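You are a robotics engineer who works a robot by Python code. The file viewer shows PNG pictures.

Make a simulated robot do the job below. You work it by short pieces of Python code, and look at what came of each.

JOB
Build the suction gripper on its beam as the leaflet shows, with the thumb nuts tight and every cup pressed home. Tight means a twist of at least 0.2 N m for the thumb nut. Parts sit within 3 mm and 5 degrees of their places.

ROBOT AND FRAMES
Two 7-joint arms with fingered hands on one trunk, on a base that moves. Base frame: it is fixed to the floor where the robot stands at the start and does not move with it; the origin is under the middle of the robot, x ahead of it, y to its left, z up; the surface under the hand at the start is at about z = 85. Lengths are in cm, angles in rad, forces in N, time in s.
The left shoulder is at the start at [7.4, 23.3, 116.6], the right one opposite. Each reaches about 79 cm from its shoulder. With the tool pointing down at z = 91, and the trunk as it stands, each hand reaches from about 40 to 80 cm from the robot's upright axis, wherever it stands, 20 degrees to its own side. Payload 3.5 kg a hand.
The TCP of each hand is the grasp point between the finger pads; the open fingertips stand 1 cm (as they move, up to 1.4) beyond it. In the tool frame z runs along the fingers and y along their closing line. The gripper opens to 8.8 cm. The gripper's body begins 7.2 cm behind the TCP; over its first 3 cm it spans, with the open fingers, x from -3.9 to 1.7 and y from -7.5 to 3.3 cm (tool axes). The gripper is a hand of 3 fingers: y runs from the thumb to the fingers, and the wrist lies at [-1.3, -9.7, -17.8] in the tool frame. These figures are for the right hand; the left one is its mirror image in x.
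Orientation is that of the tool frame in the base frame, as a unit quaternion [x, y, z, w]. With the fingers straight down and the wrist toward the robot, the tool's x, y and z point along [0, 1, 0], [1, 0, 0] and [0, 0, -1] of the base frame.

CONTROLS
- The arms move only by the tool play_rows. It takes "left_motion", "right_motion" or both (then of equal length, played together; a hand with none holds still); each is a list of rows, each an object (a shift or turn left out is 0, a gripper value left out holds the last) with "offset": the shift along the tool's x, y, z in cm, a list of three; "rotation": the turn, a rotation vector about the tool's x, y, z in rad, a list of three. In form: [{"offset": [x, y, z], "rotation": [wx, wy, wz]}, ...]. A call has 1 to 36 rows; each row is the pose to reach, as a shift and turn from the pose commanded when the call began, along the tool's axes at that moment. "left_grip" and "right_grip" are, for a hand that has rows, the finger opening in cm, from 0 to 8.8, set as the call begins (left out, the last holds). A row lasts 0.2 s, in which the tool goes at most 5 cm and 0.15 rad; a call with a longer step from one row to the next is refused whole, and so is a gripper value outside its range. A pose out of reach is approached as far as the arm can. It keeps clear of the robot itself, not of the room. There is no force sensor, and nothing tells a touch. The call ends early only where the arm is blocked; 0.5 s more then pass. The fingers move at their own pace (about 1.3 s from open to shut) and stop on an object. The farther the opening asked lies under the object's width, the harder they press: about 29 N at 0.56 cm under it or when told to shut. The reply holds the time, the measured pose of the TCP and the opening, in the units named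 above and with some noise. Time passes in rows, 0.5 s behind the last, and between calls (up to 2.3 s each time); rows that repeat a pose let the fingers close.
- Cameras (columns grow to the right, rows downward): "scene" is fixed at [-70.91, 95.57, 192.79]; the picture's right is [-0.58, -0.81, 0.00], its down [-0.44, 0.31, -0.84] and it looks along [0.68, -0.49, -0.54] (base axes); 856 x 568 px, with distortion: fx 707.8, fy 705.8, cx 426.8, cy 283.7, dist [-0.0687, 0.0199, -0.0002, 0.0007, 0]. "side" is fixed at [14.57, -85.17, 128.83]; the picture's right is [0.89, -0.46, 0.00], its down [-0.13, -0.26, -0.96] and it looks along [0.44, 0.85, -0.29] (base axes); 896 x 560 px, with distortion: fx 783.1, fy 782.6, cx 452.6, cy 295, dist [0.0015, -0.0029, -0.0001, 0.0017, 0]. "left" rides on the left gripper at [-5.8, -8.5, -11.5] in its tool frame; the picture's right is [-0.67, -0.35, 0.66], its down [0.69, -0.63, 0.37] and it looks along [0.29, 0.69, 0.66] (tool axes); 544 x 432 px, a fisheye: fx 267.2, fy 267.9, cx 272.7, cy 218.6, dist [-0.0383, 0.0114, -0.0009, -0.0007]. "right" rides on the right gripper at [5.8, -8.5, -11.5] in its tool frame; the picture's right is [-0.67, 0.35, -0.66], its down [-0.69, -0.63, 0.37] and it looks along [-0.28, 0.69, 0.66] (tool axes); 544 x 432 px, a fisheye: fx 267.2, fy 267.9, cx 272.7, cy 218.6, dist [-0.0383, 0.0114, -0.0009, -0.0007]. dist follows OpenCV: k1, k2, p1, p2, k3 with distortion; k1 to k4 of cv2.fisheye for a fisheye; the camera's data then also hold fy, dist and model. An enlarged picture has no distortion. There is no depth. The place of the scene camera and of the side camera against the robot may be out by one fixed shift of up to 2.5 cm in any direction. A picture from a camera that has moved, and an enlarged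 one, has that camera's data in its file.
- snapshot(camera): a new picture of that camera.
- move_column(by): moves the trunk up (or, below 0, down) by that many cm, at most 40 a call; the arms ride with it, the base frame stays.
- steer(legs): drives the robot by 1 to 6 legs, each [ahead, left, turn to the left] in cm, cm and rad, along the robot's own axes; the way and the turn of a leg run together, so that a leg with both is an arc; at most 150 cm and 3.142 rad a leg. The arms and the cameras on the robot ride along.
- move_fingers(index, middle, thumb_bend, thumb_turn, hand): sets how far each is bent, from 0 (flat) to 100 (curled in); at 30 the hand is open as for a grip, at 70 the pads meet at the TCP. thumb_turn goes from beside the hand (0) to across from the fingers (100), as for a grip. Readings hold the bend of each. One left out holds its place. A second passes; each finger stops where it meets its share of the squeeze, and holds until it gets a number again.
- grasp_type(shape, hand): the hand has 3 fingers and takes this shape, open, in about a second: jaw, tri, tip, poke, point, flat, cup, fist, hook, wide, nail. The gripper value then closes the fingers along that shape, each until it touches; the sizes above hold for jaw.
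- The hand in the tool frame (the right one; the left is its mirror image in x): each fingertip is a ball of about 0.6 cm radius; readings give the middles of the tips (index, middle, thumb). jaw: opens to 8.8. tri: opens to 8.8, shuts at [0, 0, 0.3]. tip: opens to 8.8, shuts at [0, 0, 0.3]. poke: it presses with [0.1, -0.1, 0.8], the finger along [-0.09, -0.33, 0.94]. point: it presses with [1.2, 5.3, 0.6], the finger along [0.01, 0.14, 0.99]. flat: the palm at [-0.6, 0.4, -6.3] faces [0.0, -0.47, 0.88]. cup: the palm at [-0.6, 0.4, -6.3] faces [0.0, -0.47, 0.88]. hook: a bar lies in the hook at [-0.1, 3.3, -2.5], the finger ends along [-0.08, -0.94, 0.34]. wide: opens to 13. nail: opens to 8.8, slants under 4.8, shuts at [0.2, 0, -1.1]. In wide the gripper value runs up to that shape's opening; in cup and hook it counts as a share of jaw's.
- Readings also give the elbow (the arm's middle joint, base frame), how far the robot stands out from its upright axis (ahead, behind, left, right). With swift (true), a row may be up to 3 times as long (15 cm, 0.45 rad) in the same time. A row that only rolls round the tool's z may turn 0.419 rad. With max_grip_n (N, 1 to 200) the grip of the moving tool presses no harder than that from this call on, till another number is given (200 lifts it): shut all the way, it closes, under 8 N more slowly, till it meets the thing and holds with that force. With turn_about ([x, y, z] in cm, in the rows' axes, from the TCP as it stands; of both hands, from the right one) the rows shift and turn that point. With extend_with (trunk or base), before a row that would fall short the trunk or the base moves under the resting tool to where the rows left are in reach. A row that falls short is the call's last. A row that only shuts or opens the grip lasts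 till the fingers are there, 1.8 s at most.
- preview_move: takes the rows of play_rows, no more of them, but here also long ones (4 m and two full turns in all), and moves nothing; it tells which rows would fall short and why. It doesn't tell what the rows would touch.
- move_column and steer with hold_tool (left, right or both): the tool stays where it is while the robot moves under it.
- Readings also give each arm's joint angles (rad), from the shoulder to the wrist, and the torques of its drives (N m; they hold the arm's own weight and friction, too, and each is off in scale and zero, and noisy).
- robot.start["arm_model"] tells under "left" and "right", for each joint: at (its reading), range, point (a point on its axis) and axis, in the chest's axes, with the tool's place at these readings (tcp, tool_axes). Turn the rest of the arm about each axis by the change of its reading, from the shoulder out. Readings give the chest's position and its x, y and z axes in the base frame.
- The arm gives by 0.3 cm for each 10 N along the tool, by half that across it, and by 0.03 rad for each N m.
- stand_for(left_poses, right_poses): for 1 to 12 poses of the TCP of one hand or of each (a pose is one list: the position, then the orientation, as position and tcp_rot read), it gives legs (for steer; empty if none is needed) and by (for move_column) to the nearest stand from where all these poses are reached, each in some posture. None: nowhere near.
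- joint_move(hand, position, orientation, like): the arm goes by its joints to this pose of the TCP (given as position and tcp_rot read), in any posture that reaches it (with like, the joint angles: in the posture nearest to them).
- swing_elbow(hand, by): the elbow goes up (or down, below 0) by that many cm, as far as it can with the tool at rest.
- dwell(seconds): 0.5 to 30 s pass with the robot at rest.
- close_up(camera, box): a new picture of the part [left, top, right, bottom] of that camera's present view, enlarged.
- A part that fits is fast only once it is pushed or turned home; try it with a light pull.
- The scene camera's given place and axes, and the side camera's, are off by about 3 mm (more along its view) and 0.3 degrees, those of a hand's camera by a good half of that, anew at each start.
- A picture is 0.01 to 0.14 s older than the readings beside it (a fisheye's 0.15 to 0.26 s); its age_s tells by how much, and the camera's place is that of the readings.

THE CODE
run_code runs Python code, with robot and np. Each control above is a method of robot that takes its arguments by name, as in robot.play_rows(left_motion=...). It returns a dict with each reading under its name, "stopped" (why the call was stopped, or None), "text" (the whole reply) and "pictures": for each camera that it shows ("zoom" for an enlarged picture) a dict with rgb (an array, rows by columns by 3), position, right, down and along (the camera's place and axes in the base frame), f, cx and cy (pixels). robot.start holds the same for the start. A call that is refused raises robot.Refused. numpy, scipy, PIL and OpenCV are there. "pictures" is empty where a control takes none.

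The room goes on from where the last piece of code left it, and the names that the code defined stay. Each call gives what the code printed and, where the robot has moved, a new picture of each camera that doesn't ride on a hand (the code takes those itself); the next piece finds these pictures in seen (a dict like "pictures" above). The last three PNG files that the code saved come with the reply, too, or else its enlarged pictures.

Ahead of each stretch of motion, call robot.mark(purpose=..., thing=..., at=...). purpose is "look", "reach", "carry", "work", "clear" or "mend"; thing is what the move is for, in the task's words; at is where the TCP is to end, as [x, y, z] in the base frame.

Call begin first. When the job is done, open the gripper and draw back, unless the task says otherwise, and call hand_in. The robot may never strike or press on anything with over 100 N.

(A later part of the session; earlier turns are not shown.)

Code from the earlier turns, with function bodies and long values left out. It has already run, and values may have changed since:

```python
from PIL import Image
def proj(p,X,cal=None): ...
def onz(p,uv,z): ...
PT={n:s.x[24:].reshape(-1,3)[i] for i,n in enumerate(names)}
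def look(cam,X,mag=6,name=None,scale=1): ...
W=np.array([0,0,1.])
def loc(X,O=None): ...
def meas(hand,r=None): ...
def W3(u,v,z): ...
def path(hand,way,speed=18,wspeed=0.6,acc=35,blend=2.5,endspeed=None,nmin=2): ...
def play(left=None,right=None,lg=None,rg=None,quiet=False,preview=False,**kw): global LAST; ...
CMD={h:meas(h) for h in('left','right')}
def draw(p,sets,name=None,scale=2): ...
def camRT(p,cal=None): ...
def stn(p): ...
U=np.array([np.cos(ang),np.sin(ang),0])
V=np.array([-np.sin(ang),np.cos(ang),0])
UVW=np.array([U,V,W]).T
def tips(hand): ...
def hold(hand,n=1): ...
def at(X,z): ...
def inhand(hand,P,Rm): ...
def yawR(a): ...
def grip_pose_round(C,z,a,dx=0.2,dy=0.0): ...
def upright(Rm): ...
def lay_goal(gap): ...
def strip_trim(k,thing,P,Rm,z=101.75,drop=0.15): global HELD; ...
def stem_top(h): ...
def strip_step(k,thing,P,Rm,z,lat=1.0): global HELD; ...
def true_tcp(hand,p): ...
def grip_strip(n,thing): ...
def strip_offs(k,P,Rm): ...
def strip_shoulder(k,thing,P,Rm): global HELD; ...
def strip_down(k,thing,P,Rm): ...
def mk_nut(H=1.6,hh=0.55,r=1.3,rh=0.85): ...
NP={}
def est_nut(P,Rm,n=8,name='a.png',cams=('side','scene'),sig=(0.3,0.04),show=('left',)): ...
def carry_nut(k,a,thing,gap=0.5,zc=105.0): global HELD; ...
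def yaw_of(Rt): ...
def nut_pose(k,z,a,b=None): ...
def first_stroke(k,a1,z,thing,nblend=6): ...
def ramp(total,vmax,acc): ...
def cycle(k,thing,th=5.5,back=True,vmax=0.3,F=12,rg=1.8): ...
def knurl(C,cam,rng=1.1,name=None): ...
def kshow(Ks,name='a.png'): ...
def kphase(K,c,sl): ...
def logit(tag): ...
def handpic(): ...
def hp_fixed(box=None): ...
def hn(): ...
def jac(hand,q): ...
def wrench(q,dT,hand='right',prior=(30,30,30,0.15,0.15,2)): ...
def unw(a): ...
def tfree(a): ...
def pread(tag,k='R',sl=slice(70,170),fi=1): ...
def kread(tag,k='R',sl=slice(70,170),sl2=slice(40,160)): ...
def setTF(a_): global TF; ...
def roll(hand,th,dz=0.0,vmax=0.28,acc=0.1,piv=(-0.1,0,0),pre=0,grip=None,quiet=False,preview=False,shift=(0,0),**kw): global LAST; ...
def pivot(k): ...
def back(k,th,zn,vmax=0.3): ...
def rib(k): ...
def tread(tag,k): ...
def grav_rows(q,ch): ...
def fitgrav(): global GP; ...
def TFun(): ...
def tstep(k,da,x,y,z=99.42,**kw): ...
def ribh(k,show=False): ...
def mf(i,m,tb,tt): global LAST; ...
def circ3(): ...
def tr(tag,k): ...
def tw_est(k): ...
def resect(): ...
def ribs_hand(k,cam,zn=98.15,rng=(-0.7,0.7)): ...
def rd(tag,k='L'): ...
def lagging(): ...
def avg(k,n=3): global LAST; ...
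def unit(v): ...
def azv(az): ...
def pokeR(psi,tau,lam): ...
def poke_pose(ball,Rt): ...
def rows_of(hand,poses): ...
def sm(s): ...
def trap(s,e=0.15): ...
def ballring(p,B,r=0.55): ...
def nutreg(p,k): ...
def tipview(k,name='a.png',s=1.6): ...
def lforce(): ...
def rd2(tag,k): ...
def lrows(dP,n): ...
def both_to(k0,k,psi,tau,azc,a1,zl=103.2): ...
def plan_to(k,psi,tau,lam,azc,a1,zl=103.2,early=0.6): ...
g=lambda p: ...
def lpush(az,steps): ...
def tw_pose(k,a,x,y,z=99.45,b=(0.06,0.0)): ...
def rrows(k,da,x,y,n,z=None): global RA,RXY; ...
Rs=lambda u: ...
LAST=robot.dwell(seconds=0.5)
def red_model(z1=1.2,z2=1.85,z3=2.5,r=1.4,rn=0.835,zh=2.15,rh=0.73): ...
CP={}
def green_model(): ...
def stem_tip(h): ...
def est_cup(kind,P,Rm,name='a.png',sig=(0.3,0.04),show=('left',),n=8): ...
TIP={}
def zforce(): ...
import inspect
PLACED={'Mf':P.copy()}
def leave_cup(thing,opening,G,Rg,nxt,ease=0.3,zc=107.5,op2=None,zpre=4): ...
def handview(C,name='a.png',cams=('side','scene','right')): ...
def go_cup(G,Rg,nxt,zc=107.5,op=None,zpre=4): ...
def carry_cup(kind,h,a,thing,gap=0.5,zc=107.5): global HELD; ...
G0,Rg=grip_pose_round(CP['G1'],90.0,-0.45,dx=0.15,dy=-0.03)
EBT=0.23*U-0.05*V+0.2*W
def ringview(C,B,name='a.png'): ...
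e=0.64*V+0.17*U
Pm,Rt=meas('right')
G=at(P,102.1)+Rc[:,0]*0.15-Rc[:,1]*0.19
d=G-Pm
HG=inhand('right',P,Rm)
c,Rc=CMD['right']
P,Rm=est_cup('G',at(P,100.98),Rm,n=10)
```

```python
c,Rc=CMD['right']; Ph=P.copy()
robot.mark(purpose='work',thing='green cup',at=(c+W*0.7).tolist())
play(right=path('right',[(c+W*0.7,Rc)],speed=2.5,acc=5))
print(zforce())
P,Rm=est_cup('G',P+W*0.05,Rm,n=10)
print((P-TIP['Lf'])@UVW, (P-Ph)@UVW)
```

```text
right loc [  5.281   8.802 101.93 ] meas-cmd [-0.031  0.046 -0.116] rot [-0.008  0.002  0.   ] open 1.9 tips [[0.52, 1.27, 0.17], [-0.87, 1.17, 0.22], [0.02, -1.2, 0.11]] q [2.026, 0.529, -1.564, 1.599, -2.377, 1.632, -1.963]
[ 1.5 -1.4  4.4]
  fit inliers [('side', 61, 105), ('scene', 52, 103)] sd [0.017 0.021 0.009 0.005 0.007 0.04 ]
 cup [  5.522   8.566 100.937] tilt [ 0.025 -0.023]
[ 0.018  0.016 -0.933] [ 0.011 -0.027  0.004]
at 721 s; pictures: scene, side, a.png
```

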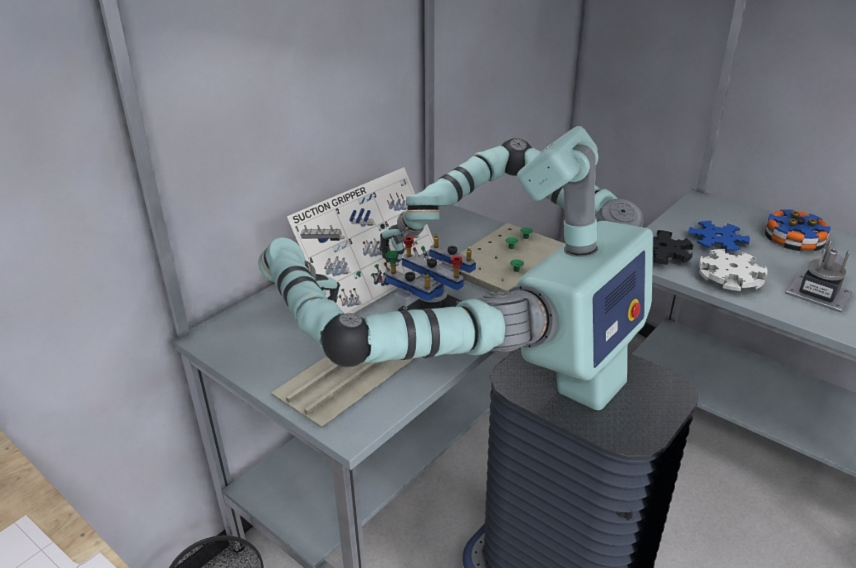

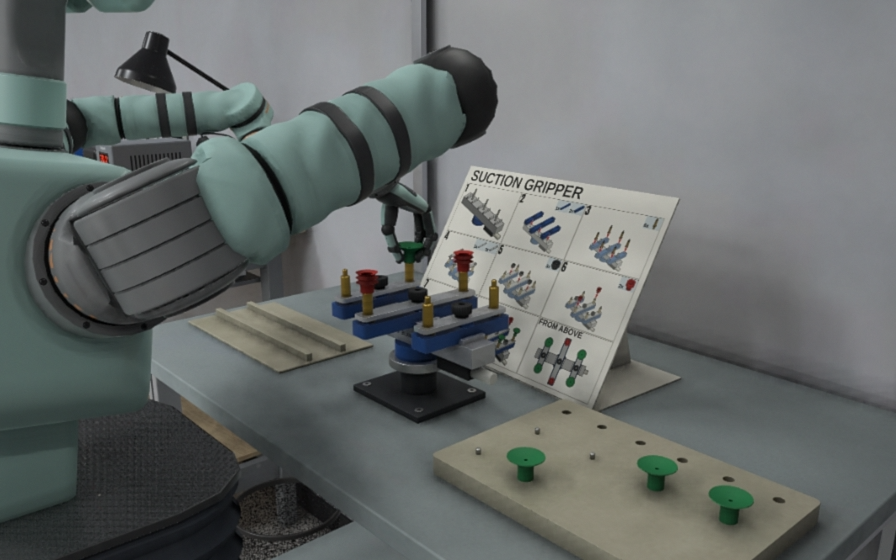

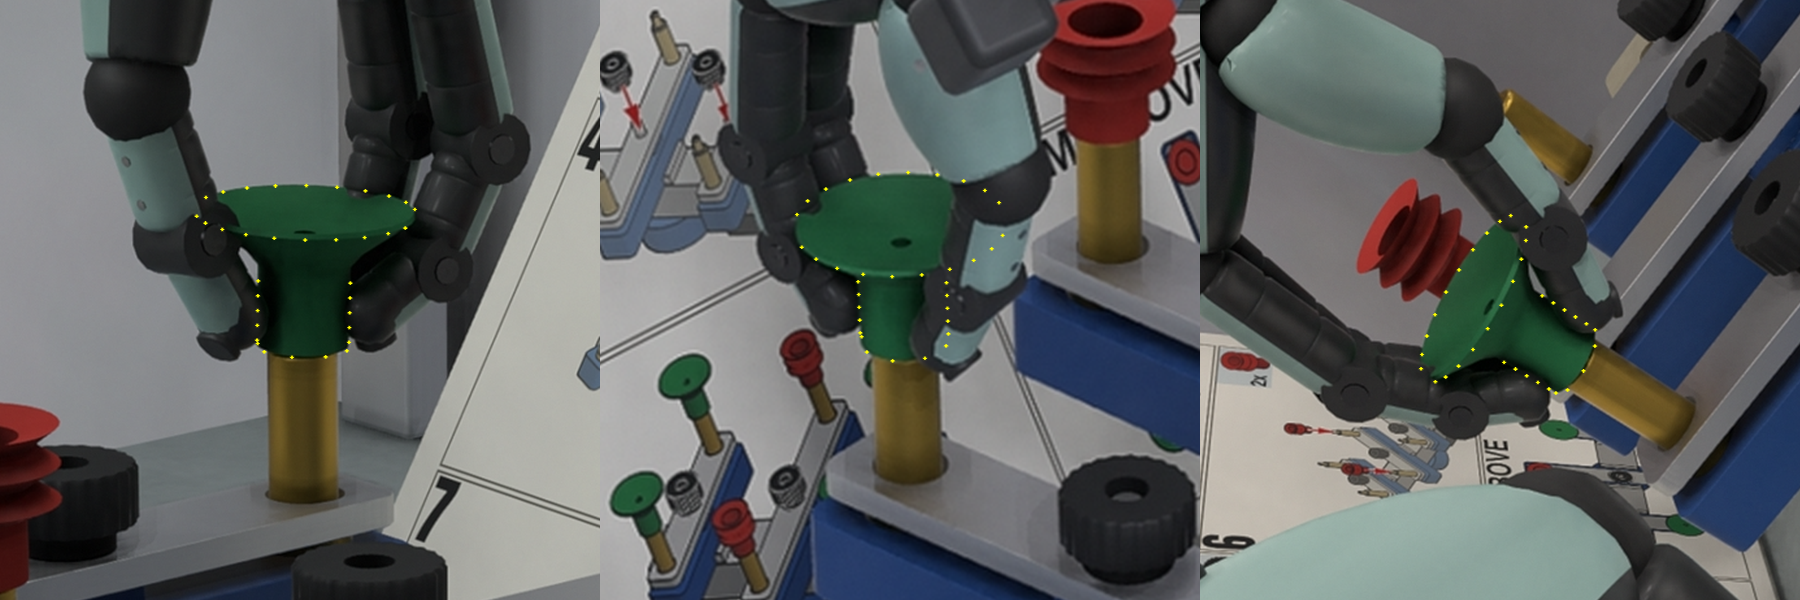

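```python
c,Rc=CMD['right']
robot.mark(purpose='clear',thing='green cup',at=at(c,107.8).tolist())
play(right=[(c-W*0.2,Rc)]*4,rg=5.3)
P,Rm=est_cup('G',P,Rm,n=10)
print((P-TIP['Lf'])@UVW)
```

```text
right loc [  5.272   8.804 101.88 ] meas-cmd [-0.04   0.048  0.034] rot [-0.003  0.005  0.002] open 5.25 tips [[0.47, 3.22, 0.31], [-1.02, 3.17, 0.27], [-0.07, -3.44, 0.26]] q [2.025, 0.527, -1.562, 1.595, -2.374, 1.63, -1.965]
  fit inliers [('side', 92, 105), ('scene', 88, 103)] sd [0.011 0.015 0.008 0.005 0.005 0.04 ]
 cup [  5.512   8.589 100.942] tilt [0.001 0.   ]
[ 0.008  0.039 -0.928]
at 723 s; pictures: scene, side, a.png
```

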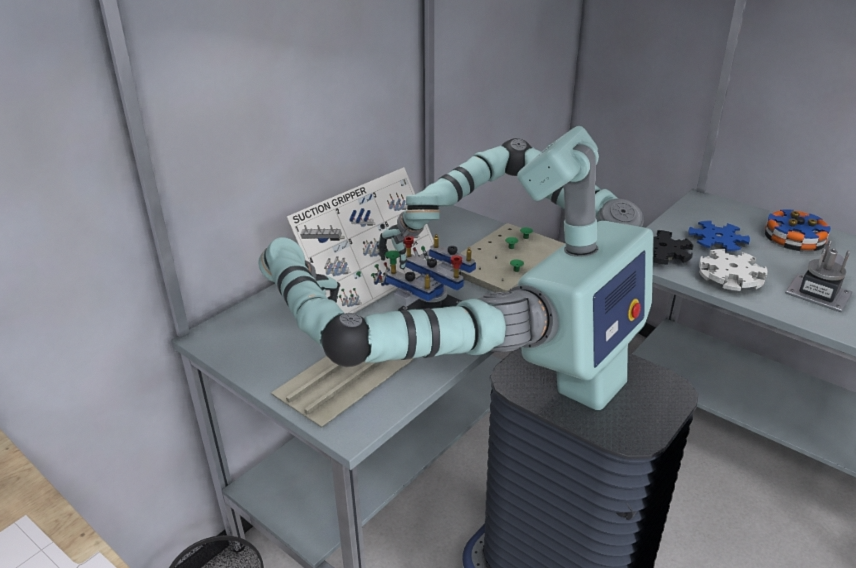

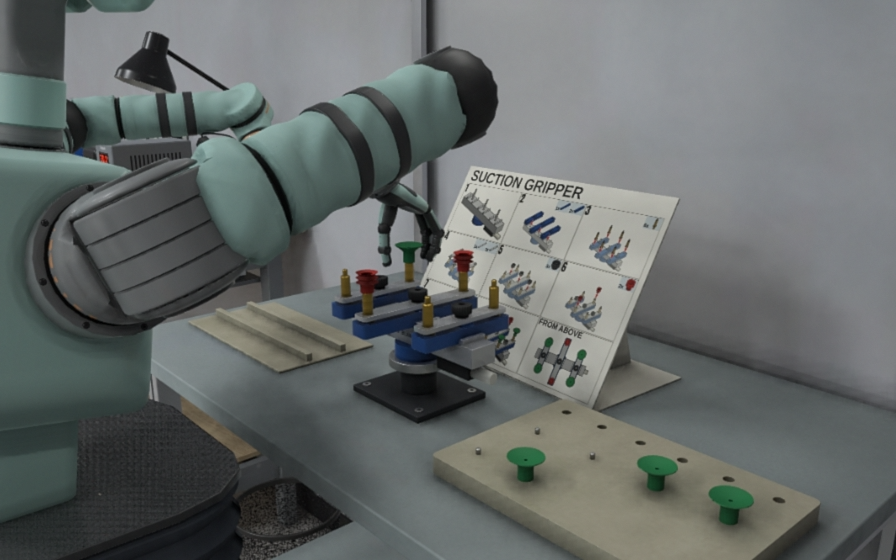

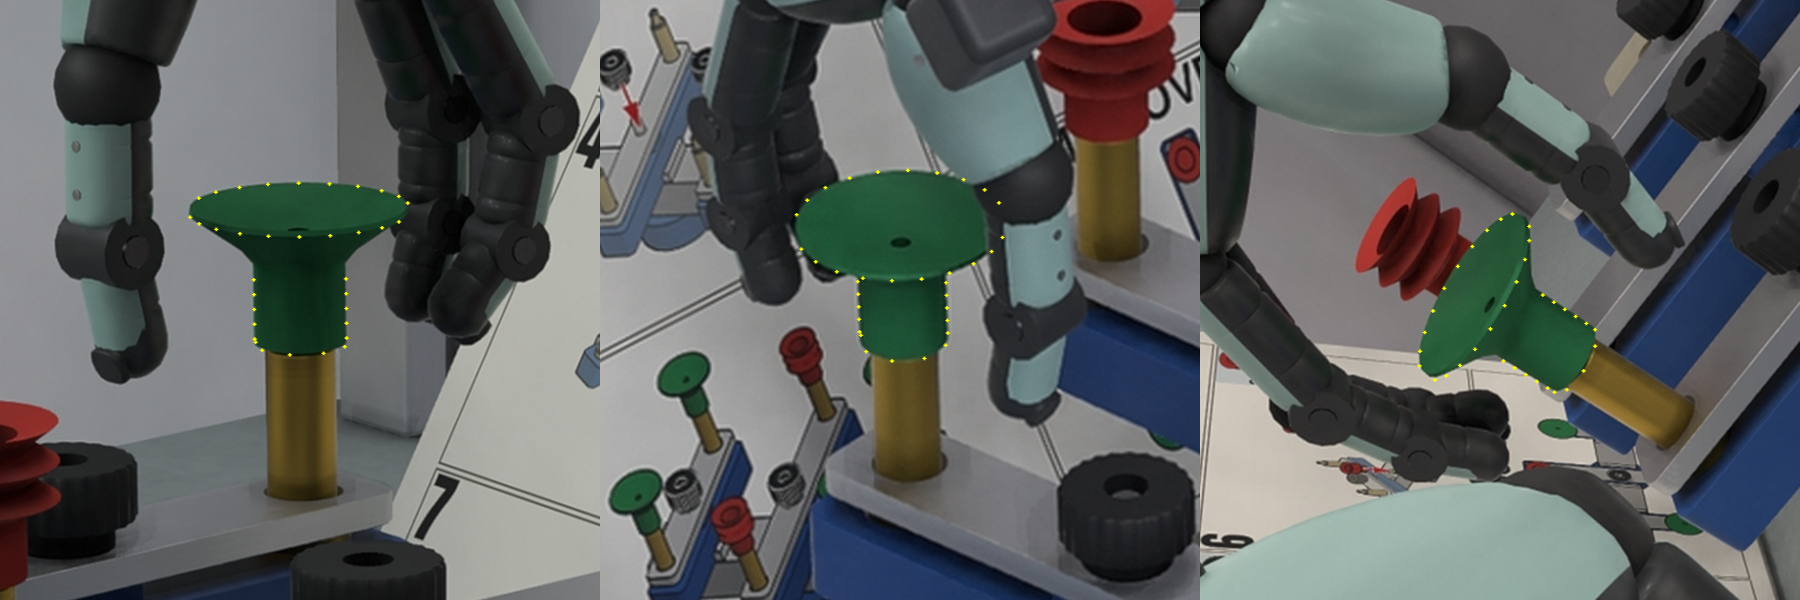

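```python
c,Rc=CMD['right']; Ph=P.copy()
robot.mark(purpose='work',thing='green cup',at=(c+W*0.8).tolist())
play(right=[(c+W*z,Rc) for z in (0,0.05,0.15,0.3,0.5,0.7,0.8)],rg=2.6,max_grip_n=10)
print(zforce())
P,Rm=est_cup('G',P+W*0.1,Rm,n=10)
print((P-TIP['Lf'])@UVW, (P-Ph)@UVW)
```

```text
right loc [  5.343   8.682 102.54 ] meas-cmd [ 0.031 -0.074 -0.106] rot [-0.003  0.005  0.002] open 2.55 tips [[0.59, 1.92, 0.25], [-0.94, 1.87, 0.3], [0.01, -2.07, 0.31]] q [2.039, 0.534, -1.559, 1.595, -2.361, 1.637, -1.976]
[-0.9 -0.5  1.6]
  fit inliers [('side', 83, 105), ('scene', 72, 103)] sd [0.012 0.019 0.008 0.005 0.006 0.04 ]
 cup [  5.507   8.576 100.943] tilt [-0.002  0.001]
[ 0.003  0.026 -0.927] [-0.005 -0.013  0.001]
at 725 s; pictures: scene, side, a.png
```

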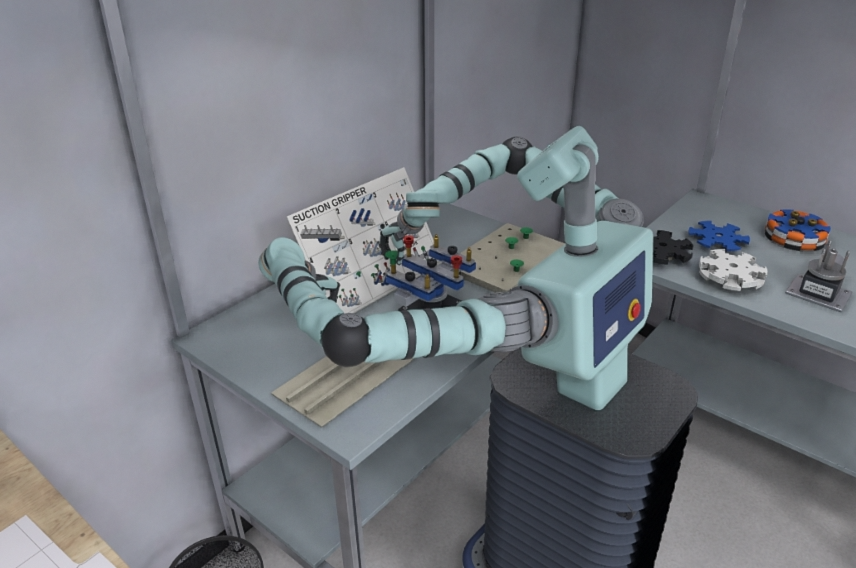

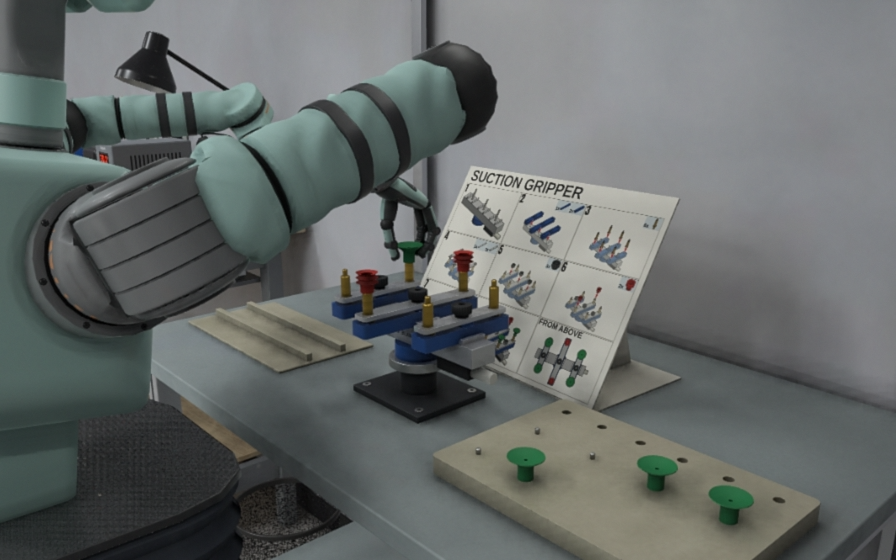

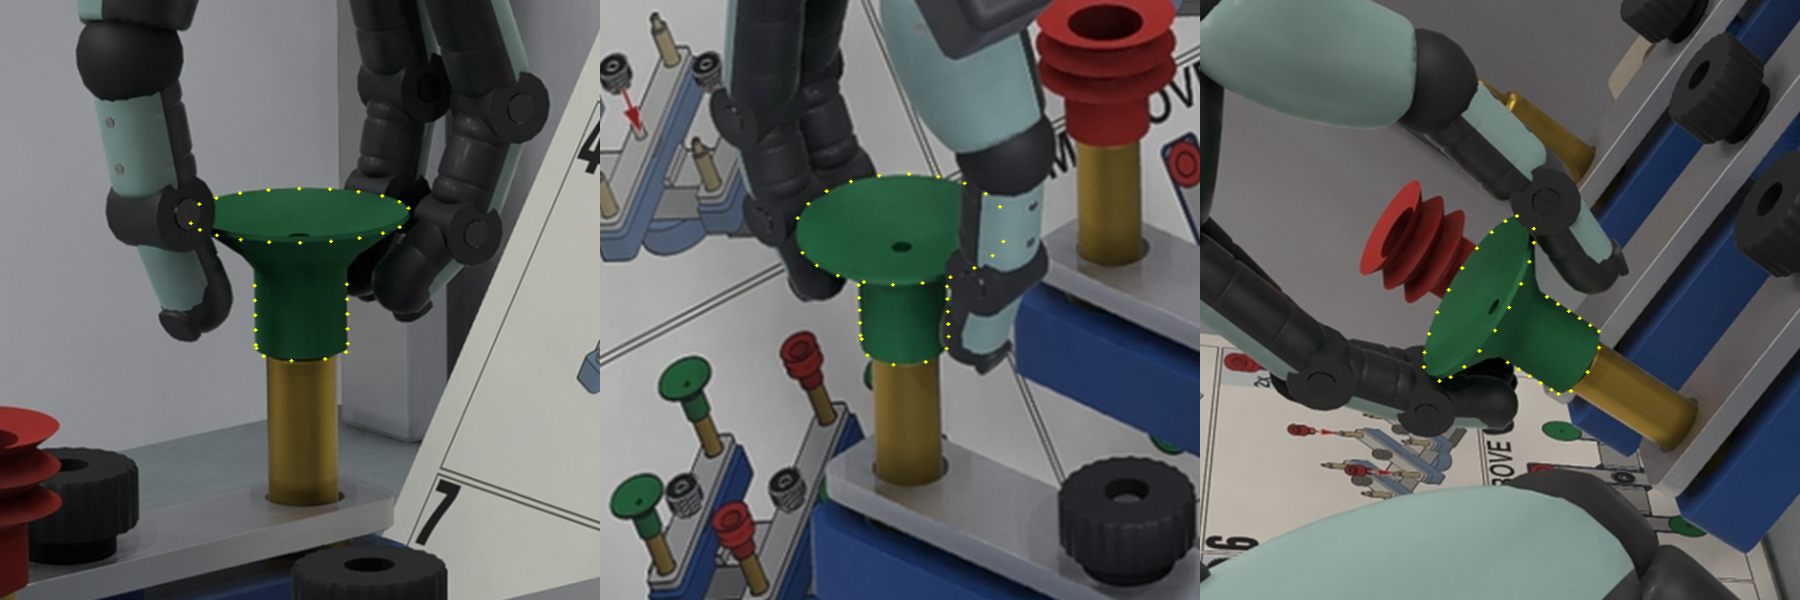

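```python
c,Rc=CMD['right']
robot.mark(purpose='work',thing='green cup',at=(c+W*0.3).tolist())
play(right=[(c+W*z,Rc) for z in (0.15,0.3)])
print(zforce())
P,Rm=est_cup('G',P+W*0.1,Rm,n=10)
print((P-TIP['Lf'])@UVW, (P-Ph)@UVW)
```

```text
right loc [  5.307   8.743 102.85 ] meas-cmd [-0.005 -0.013 -0.096] rot [-0.003  0.005  0.002] open 2.44 tips [[0.53, 2.0, 0.37], [-0.94, 1.87, 0.3], [0.01, -2.07, 0.31]] q [2.044, 0.534, -1.555, 1.592, -2.354, 1.639, -1.983]
[ 0.1 -0.6  2.5]
  fit inliers [('side', 84, 105), ('scene', 69, 103)] sd [0.012 0.018 0.008 0.005 0.006 0.04 ]
 cup [  5.508   8.573 100.945] tilt [-0.001 -0.   ]
[ 0.004  0.023 -0.925] [-0.003 -0.017  0.003]
at 726 s; pictures: scene, side, a.png
```

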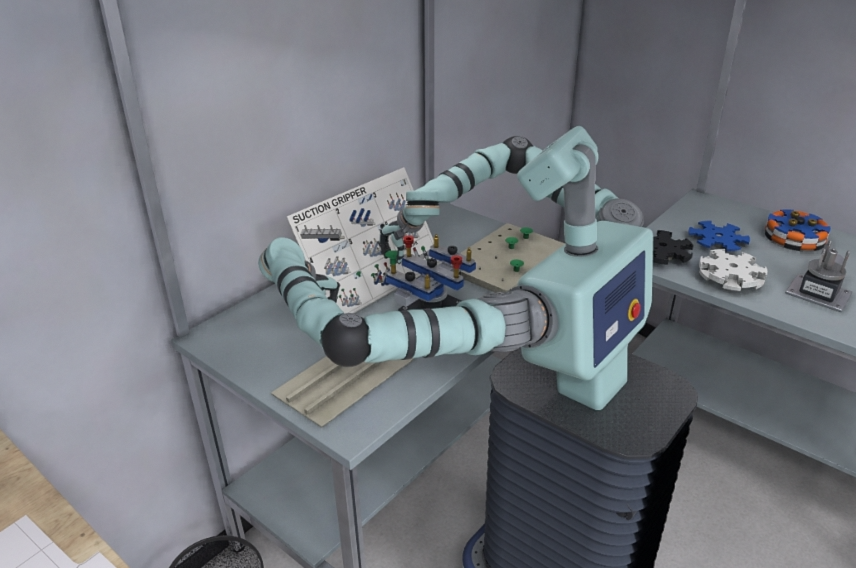

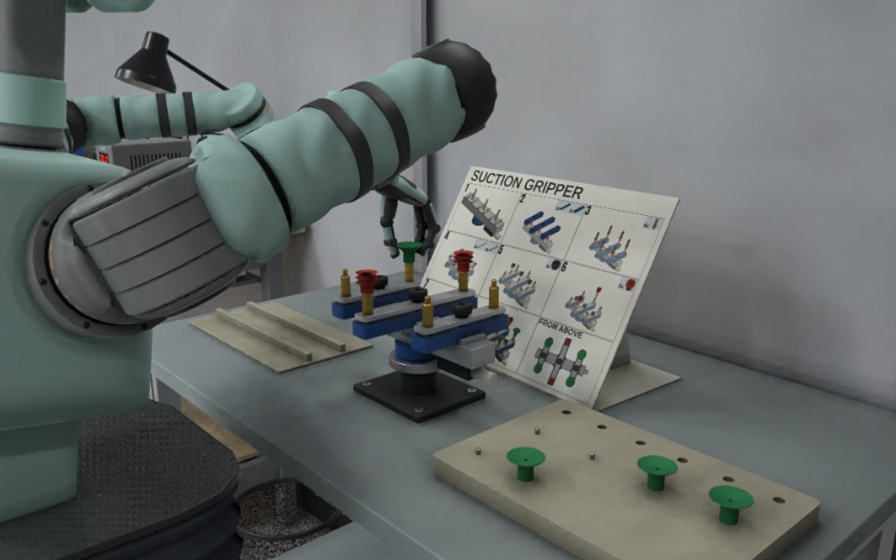

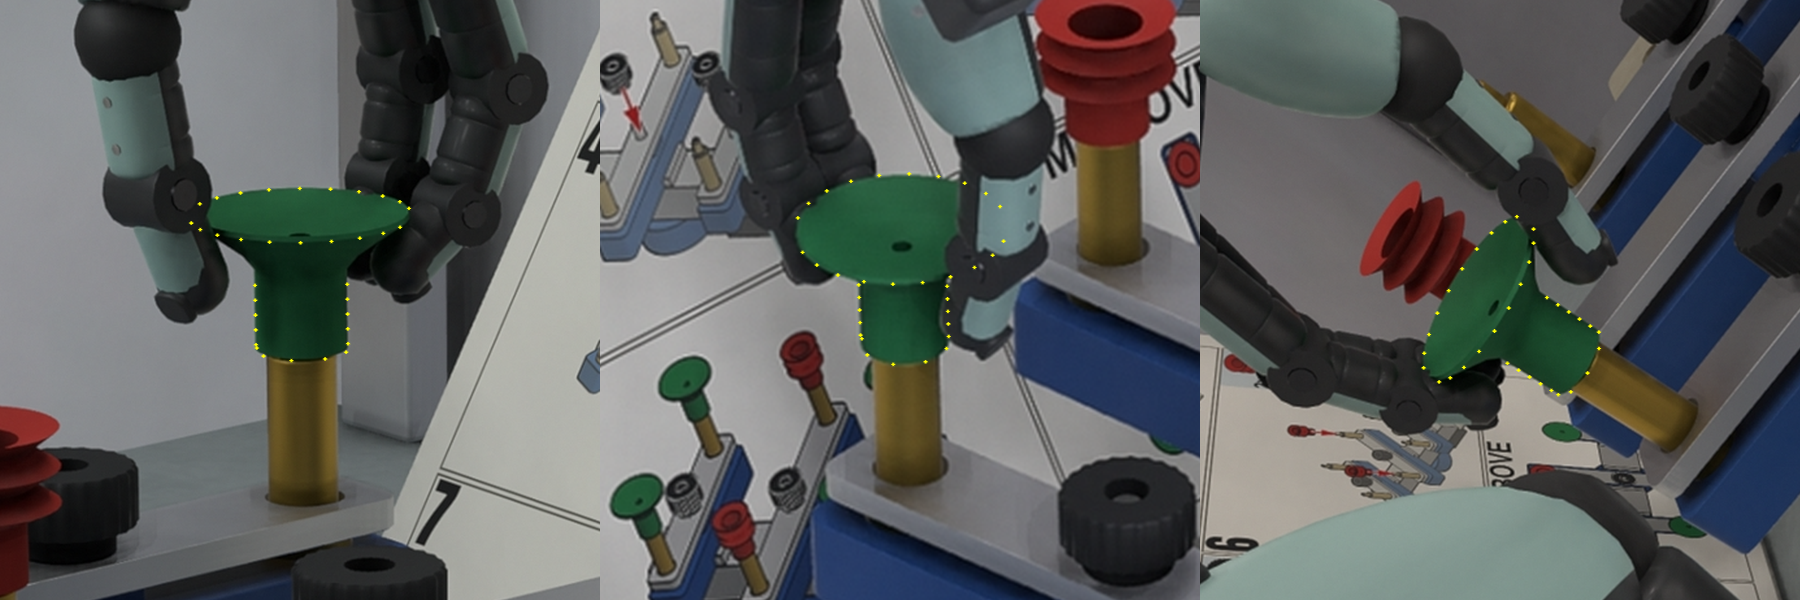

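```python
PLACED['Lf']=P.copy()
print({k:loc(v).round(1).tolist() for k,v in NP.items()} if isinstance(NP,dict) else NP)
print({k:loc(v).round(1).tolist() for k,v in CP.items()})
look('side',W3(-3,-33,87),2.2,'a.png')
```

```text
{'N1': [-6.9, -20.9, 87.0], 'N2': [-1.3, -28.5, 87.0], 'N3': [3.1, -28.8, 87.0]}
{'R1': [-7.8, -35.4, 87.1], 'R2': [-5.8, -44.8, 87.1], 'G1': [-0.0, -21.5, 87.1], 'G2': [-8.5, -27.5, 87.1], 'G3': [0.0, -37.5, 87.1], 'G4': [0.0, -45.5, 87.1]}
at 726 s; pictures: a.png
```

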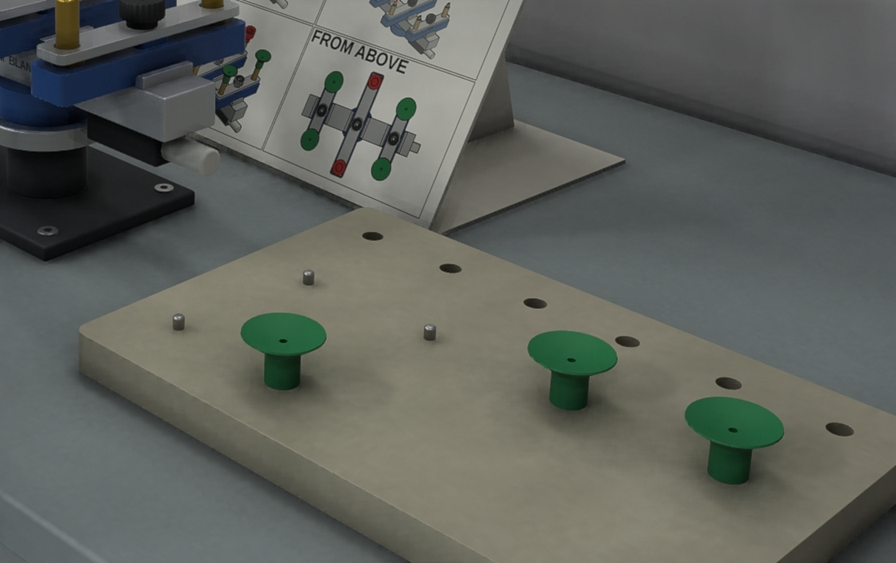

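```python
p=look('side',W3(-3,-33,87),2.2)
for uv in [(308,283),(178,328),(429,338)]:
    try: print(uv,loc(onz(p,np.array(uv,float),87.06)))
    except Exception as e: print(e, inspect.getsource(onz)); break
for k,v in list(NP.items())+list(CP.items()): print(k,proj(p,v).round())
print({k:loc(v).round(1).tolist() for k,v in PT.items()})
```

```text
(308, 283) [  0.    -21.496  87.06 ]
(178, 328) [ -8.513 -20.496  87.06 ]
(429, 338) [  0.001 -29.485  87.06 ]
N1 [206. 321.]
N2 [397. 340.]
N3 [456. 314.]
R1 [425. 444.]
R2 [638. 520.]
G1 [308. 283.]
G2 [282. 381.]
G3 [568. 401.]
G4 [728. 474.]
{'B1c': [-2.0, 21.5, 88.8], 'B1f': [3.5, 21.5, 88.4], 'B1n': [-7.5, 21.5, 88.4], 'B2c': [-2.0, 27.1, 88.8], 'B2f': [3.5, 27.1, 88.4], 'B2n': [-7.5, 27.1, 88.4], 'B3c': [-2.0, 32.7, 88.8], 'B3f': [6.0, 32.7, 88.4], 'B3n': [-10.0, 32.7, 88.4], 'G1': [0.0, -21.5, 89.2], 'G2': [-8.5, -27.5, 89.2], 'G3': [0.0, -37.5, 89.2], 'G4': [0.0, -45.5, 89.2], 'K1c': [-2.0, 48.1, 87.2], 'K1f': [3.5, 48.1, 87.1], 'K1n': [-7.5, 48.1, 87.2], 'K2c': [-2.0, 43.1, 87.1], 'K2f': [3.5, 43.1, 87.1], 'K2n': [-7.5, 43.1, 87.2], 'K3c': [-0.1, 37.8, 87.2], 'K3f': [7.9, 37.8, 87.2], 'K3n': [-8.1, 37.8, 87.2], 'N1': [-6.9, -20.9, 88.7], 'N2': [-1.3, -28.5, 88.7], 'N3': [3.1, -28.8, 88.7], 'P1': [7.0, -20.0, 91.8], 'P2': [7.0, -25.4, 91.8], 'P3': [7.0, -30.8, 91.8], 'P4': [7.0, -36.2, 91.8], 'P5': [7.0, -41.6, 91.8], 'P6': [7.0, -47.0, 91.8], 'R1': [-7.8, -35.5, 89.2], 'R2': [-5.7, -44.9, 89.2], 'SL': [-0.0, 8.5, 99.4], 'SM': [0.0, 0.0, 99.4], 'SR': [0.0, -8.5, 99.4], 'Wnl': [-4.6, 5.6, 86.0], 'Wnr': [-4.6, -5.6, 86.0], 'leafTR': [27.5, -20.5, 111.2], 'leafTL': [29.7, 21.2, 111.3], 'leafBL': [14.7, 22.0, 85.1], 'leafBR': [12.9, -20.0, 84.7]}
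at 726 s; pictures: 3942_zoom.png
```

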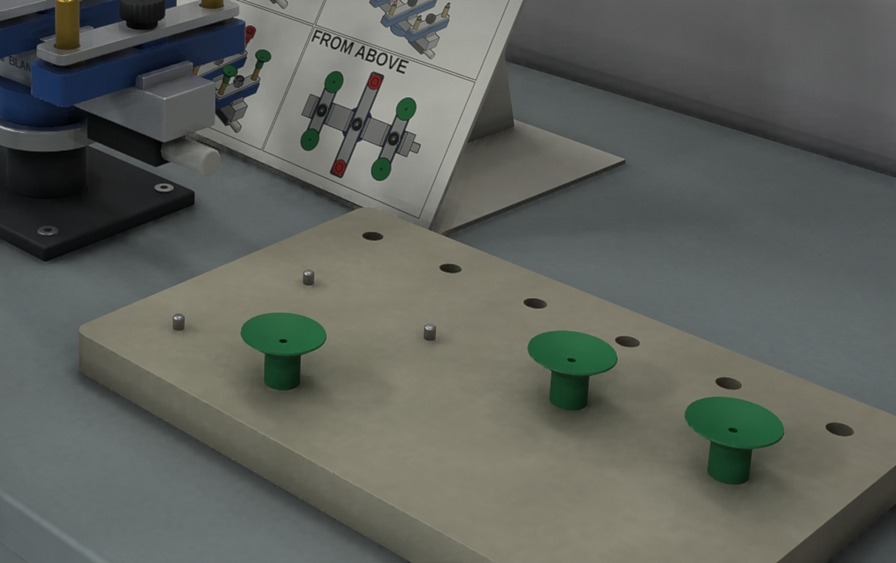

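```python
def next_green(n,a,prev='green cup',ease=0.1,rows=3):
    global G0
    G0,Rg=grip_pose_round(CP[n],88.47,a,dx=0.12,dy=-0.17); G=G0-EBT
    c,Rc=CMD['right']
    robot.mark(purpose='clear',thing=prev,at=at(c,107.8).tolist())
    play(right=[(c-W*ease,Rc)]*rows,rg=5.3,quiet=True); print('open',LAST['right_opening'],LAST['right_fingertips'])
    assert LAST['right_opening']>4.2
    go_cup(G,Rg,'green cup',zc=107.8,zpre=5)
    print('err',(meas('right')[0]-G0)@UVW,'tool',meas('right')[1].T@(meas('right')[0]-G0))
    ringview(CP[n]+W*1.5,tips('right')); print([loc(t) for t in tips('right')],zforce())
EBT=0.17*U-0.12*V+0.1*W
next_green('G2',-0.45)
```

```text
open 5.16 [[0.51, 3.36, 0.28], [-1.03, 3.22, 0.33], [0.0, -3.46, 0.21]]
right loc [ -8.6   -27.465  90.46 ] meas-cmd [ 0.163 -0.272  2.09 ] rot [-0.005  0.002  0.007] open 5.2 tips [[0.52, 3.22, 0.34], [-1.03, 3.22, 0.33], [0.0, -3.46, 0.21]] q [2.251, 1.484, -2.573, 2.494, -2.864, 1.271, -1.34]
!! clock: 731.6
left_position: [47.03, 40.21, 103.05]
left_tcp_rot: [0.991, 0.131, 0.0, 0.003]
left_opening: 0.01
left_shape: poke
left_bend: [71.0, 93.0, 100.0, 100.0]
left_fingertips: [[-0.18, 0.05, 0.24], [0.8, -0.33, -3.83], [-0.51, -0.37, -3.38]]
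left_joint angles: [1.347, 1.518, -1.059, 1.587, 2.819, -1.641, -0.723]
left_joint torques: [10.48, 5.61, 6.34, -2.49, 0.4, 0.32, 0.09]
left_elbow: [16.87, 50.89, 118.99]
right_position: [55.22, -23.37, 90.46]
right_tcp_rot: [0.769, 0.639, -0.002, 0.002]
right_opening: 5.2
right_shape: jaw
right_bend: [46.0, 46.0, 47.0, 100.0]
right_fingertips: [[0.52, 3.22, 0.34], [-1.03, 3.22, 0.33], [0.0, -3.46, 0.21]]
right_joint angles: [2.251, 1.484, -2.573, 2.494, -2.864, 1.271, -1.34]
right_joint torques: [6.37, -1.9, 3.52, -1.36, -0.24, 0.02, -0.03]
right_elbow: [41.34, -43.65, 128.29]
right hand out of reach, approached as far as the arm can: row 21 (row 21: joint 3, 4, 5 at its end (1 is at the shoulder); short by 0.9 cm and 0.0 rad)
right joints allow a turn about the tool's z of: [4.887, -0.873]
trunk travel left (down, up): [-21.6, 23.8]
robot x, y, heading: [9.07, -3.01, 0.257]
stands out: [54.9, 26.2, 56.8, 54.9]
chest position: [10.75, -2.36, 113.88]
chest axes: [[0.9555, 0.2511, -0.155], [-0.2543, 0.9671, -0.0008], [0.1497, 0.0402, 0.9879]]
err [-0.007 -0.152  1.99 ] tool [-0.151  0.059 -1.989]
[array([ -5.468, -28.376,  90.119]), array([ -6.132, -29.776,  90.137]), array([-11.727, -25.984,  90.248])] [ 0.9 -0.2 -1.6]
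at 732 s; pictures: scene, side, a.png
```

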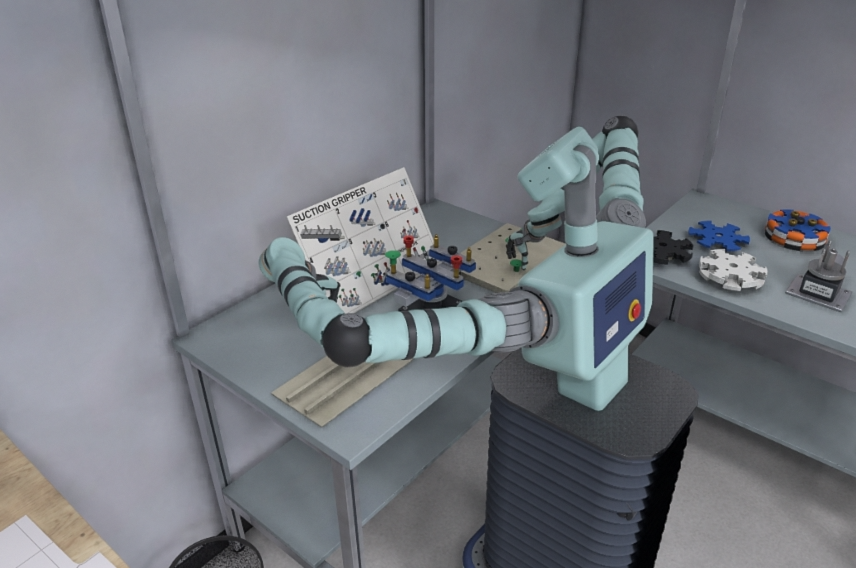

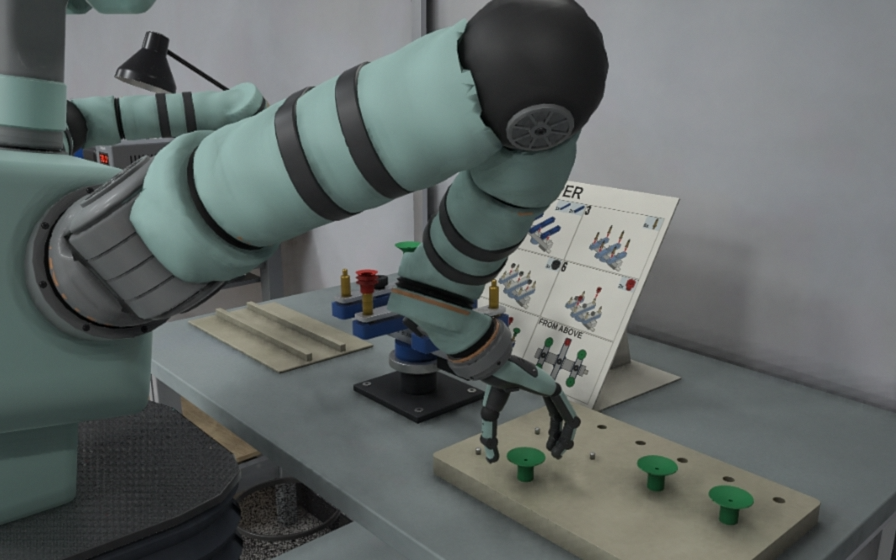

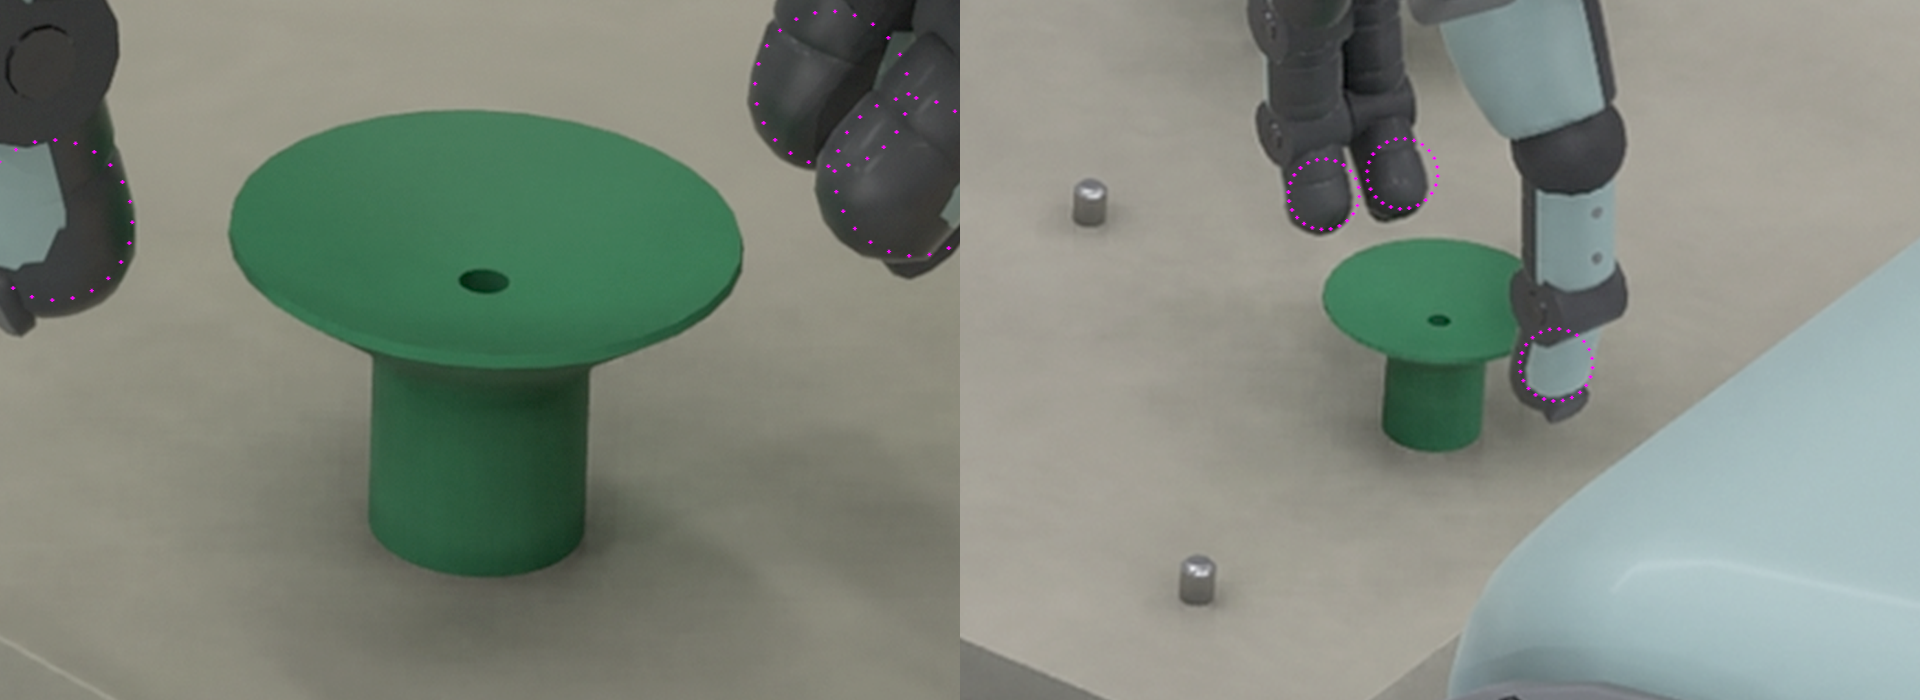

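```python
r=robot.preview_move(right_motion=[{"offset":[0,0,0],"rotation":[0,0,0]}]); print(r['text']); print(tips('right').round(2))
CMD['right']=(meas('right')[0],yawR(-0.45))
for a in (-0.6,-0.75,-0.9):
    G0,Rg=grip_pose_round(CP['G2'],88.47,a,dx=0.12,dy=-0.17)
    print(a); r=play(right=path('right',[(G0,Rg)],speed=6,acc=10),preview=True)
```

```text
every row is in reach
right fingertips at the last pose, as now bent (base frame): [[58.4, -23.3, 90.1], [58.2, -24.8, 90.1], [51.9, -22.6, 90.2]]
[[ 58.48 -23.45  90.12]
 [ 58.2  -24.97  90.14]
 [ 51.82 -22.74  90.25]]
-0.6
5 rows: every row is in reach
right fingertips at the last pose, as now bent (base frame): [[58.4, -23.6, 88.1], [57.9, -25.1, 88.1], [52.0, -21.9, 88.2]]
-0.75
6 rows: every row is in reach
right fingertips at the last pose, as now bent (base frame): [[58.3, -24.1, 88.1], [57.6, -25.4, 88.1], [52.2, -21.5, 88.2]]
-0.9
7 rows: every row is in reach
right fingertips at the last pose, as now bent (base frame): [[58.1, -24.5, 88.1], [57.2, -25.7, 88.1], [52.5, -21.0, 88.2]]
at 732 s; pictures: scene, side
```

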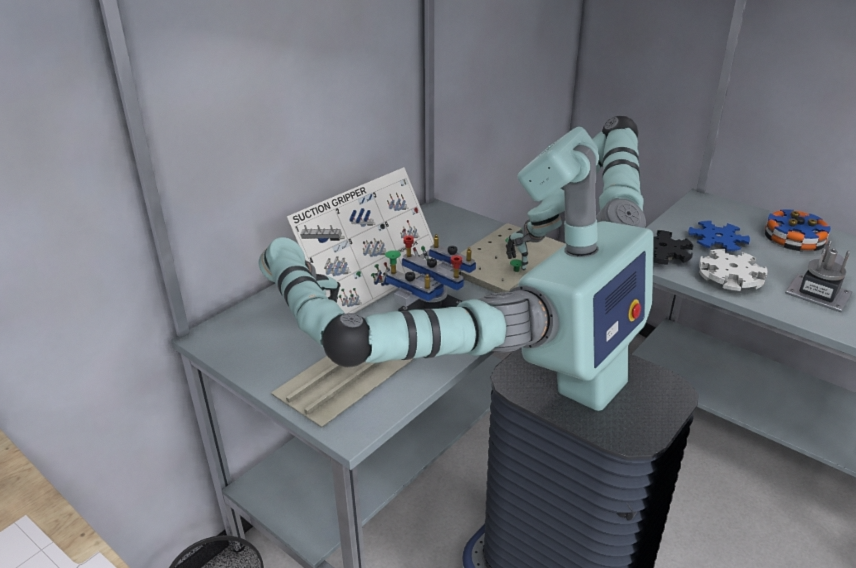

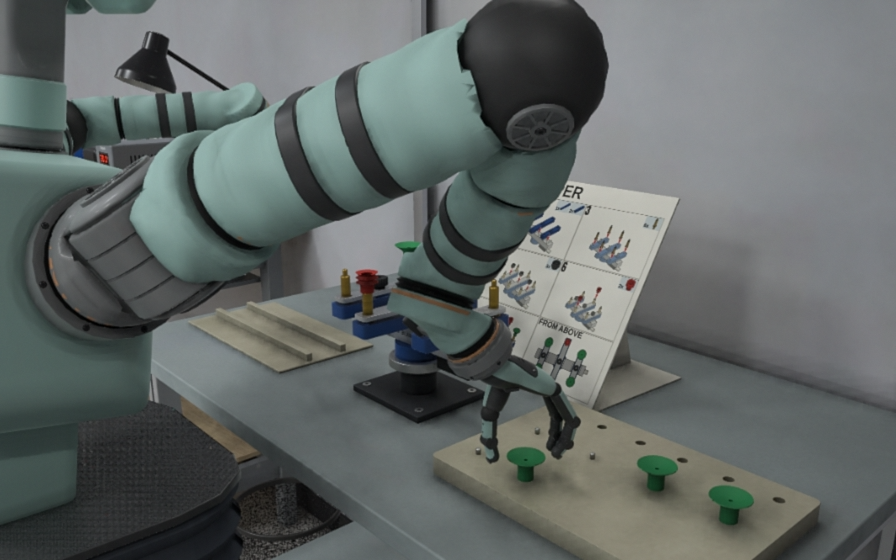

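```python
CMD['right']=(meas('right')[0]+np.array([0,0.14,-0.03]),yawR(-0.45))
G0,Rg=grip_pose_round(CP['G2'],88.47,-0.75,dx=0.12,dy=-0.17); G=G0-(0.08*U-0.05*V+0.08*W)
pp=path('right',[(G,Rg)],speed=6,acc=10); r=play(right=pp,preview=True); assert 'every row' in r['text']
robot.mark(purpose='reach',thing='green cup',at=G.tolist())
play(right=pp)
print('err',(meas('right')[0]-G0)@UVW,'tool',meas('right')[1].T@(meas('right')[0]-G0))
def ringview(C,B,name='a.png'):
    ims=[]
    for cam in ('side','scene'):
        p=look(cam,C,6); s={'side':1.35,'scene':2.8}[cam]; o=camRT(p)[1]; sets=[]
        for b in B:
            d=(b-o)/np.linalg.norm(b-o); e1=np.cross(d,W); e1/=np.linalg.norm(e1); e2=np.cross(d,e1); t=np.linspace(0,2*np.pi,24,endpoint=False)
            sets.append((proj(p,b+0.6*(np.cos(t)[:,None]*e1+np.sin(t)[:,None]*e2)),(255,0,255)))
        im=draw(p,sets,None,s); c=im.shape[1]//2; m=im.shape[0]//2; im=im[m-350:m+350,c-480:c+480]
        ims.append((255*(im/255.)**0.7).astype(np.uint8))
    Image.fromarray(np.hstack(ims)).save(name)
ringview(CP['G2']+W*1.5,tips('right')); print([loc(t) for t in tips('right')],zforce())
```

```text
6 rows: every row is in reach
right fingertips at the last pose, as now bent (base frame): [[58.2, -24.2, 88.1], [57.5, -25.5, 88.1], [52.1, -21.6, 88.2]]
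right loc [ -8.59  -27.271  88.35 ] meas-cmd [ 0.024 -0.029 -0.04 ] rot [-0.002  0.006  0.005] open 5.2 tips [[0.52, 3.22, 0.34], [-1.03, 3.22, 0.33], [0.0, -3.46, 0.21]] q [1.986, 1.379, -2.304, 2.443, -2.827, 1.546, -1.19]
err [-0.056  0.021 -0.12 ] tool [-0.022 -0.055  0.12 ]
[array([ -5.873, -29.073,  87.997]), array([ -6.924, -30.212,  88.015]), array([-11.134, -24.924,  88.151])] [ 0.5 -0.1 -0.8]
at 734 s; pictures: scene, side, a.png
```

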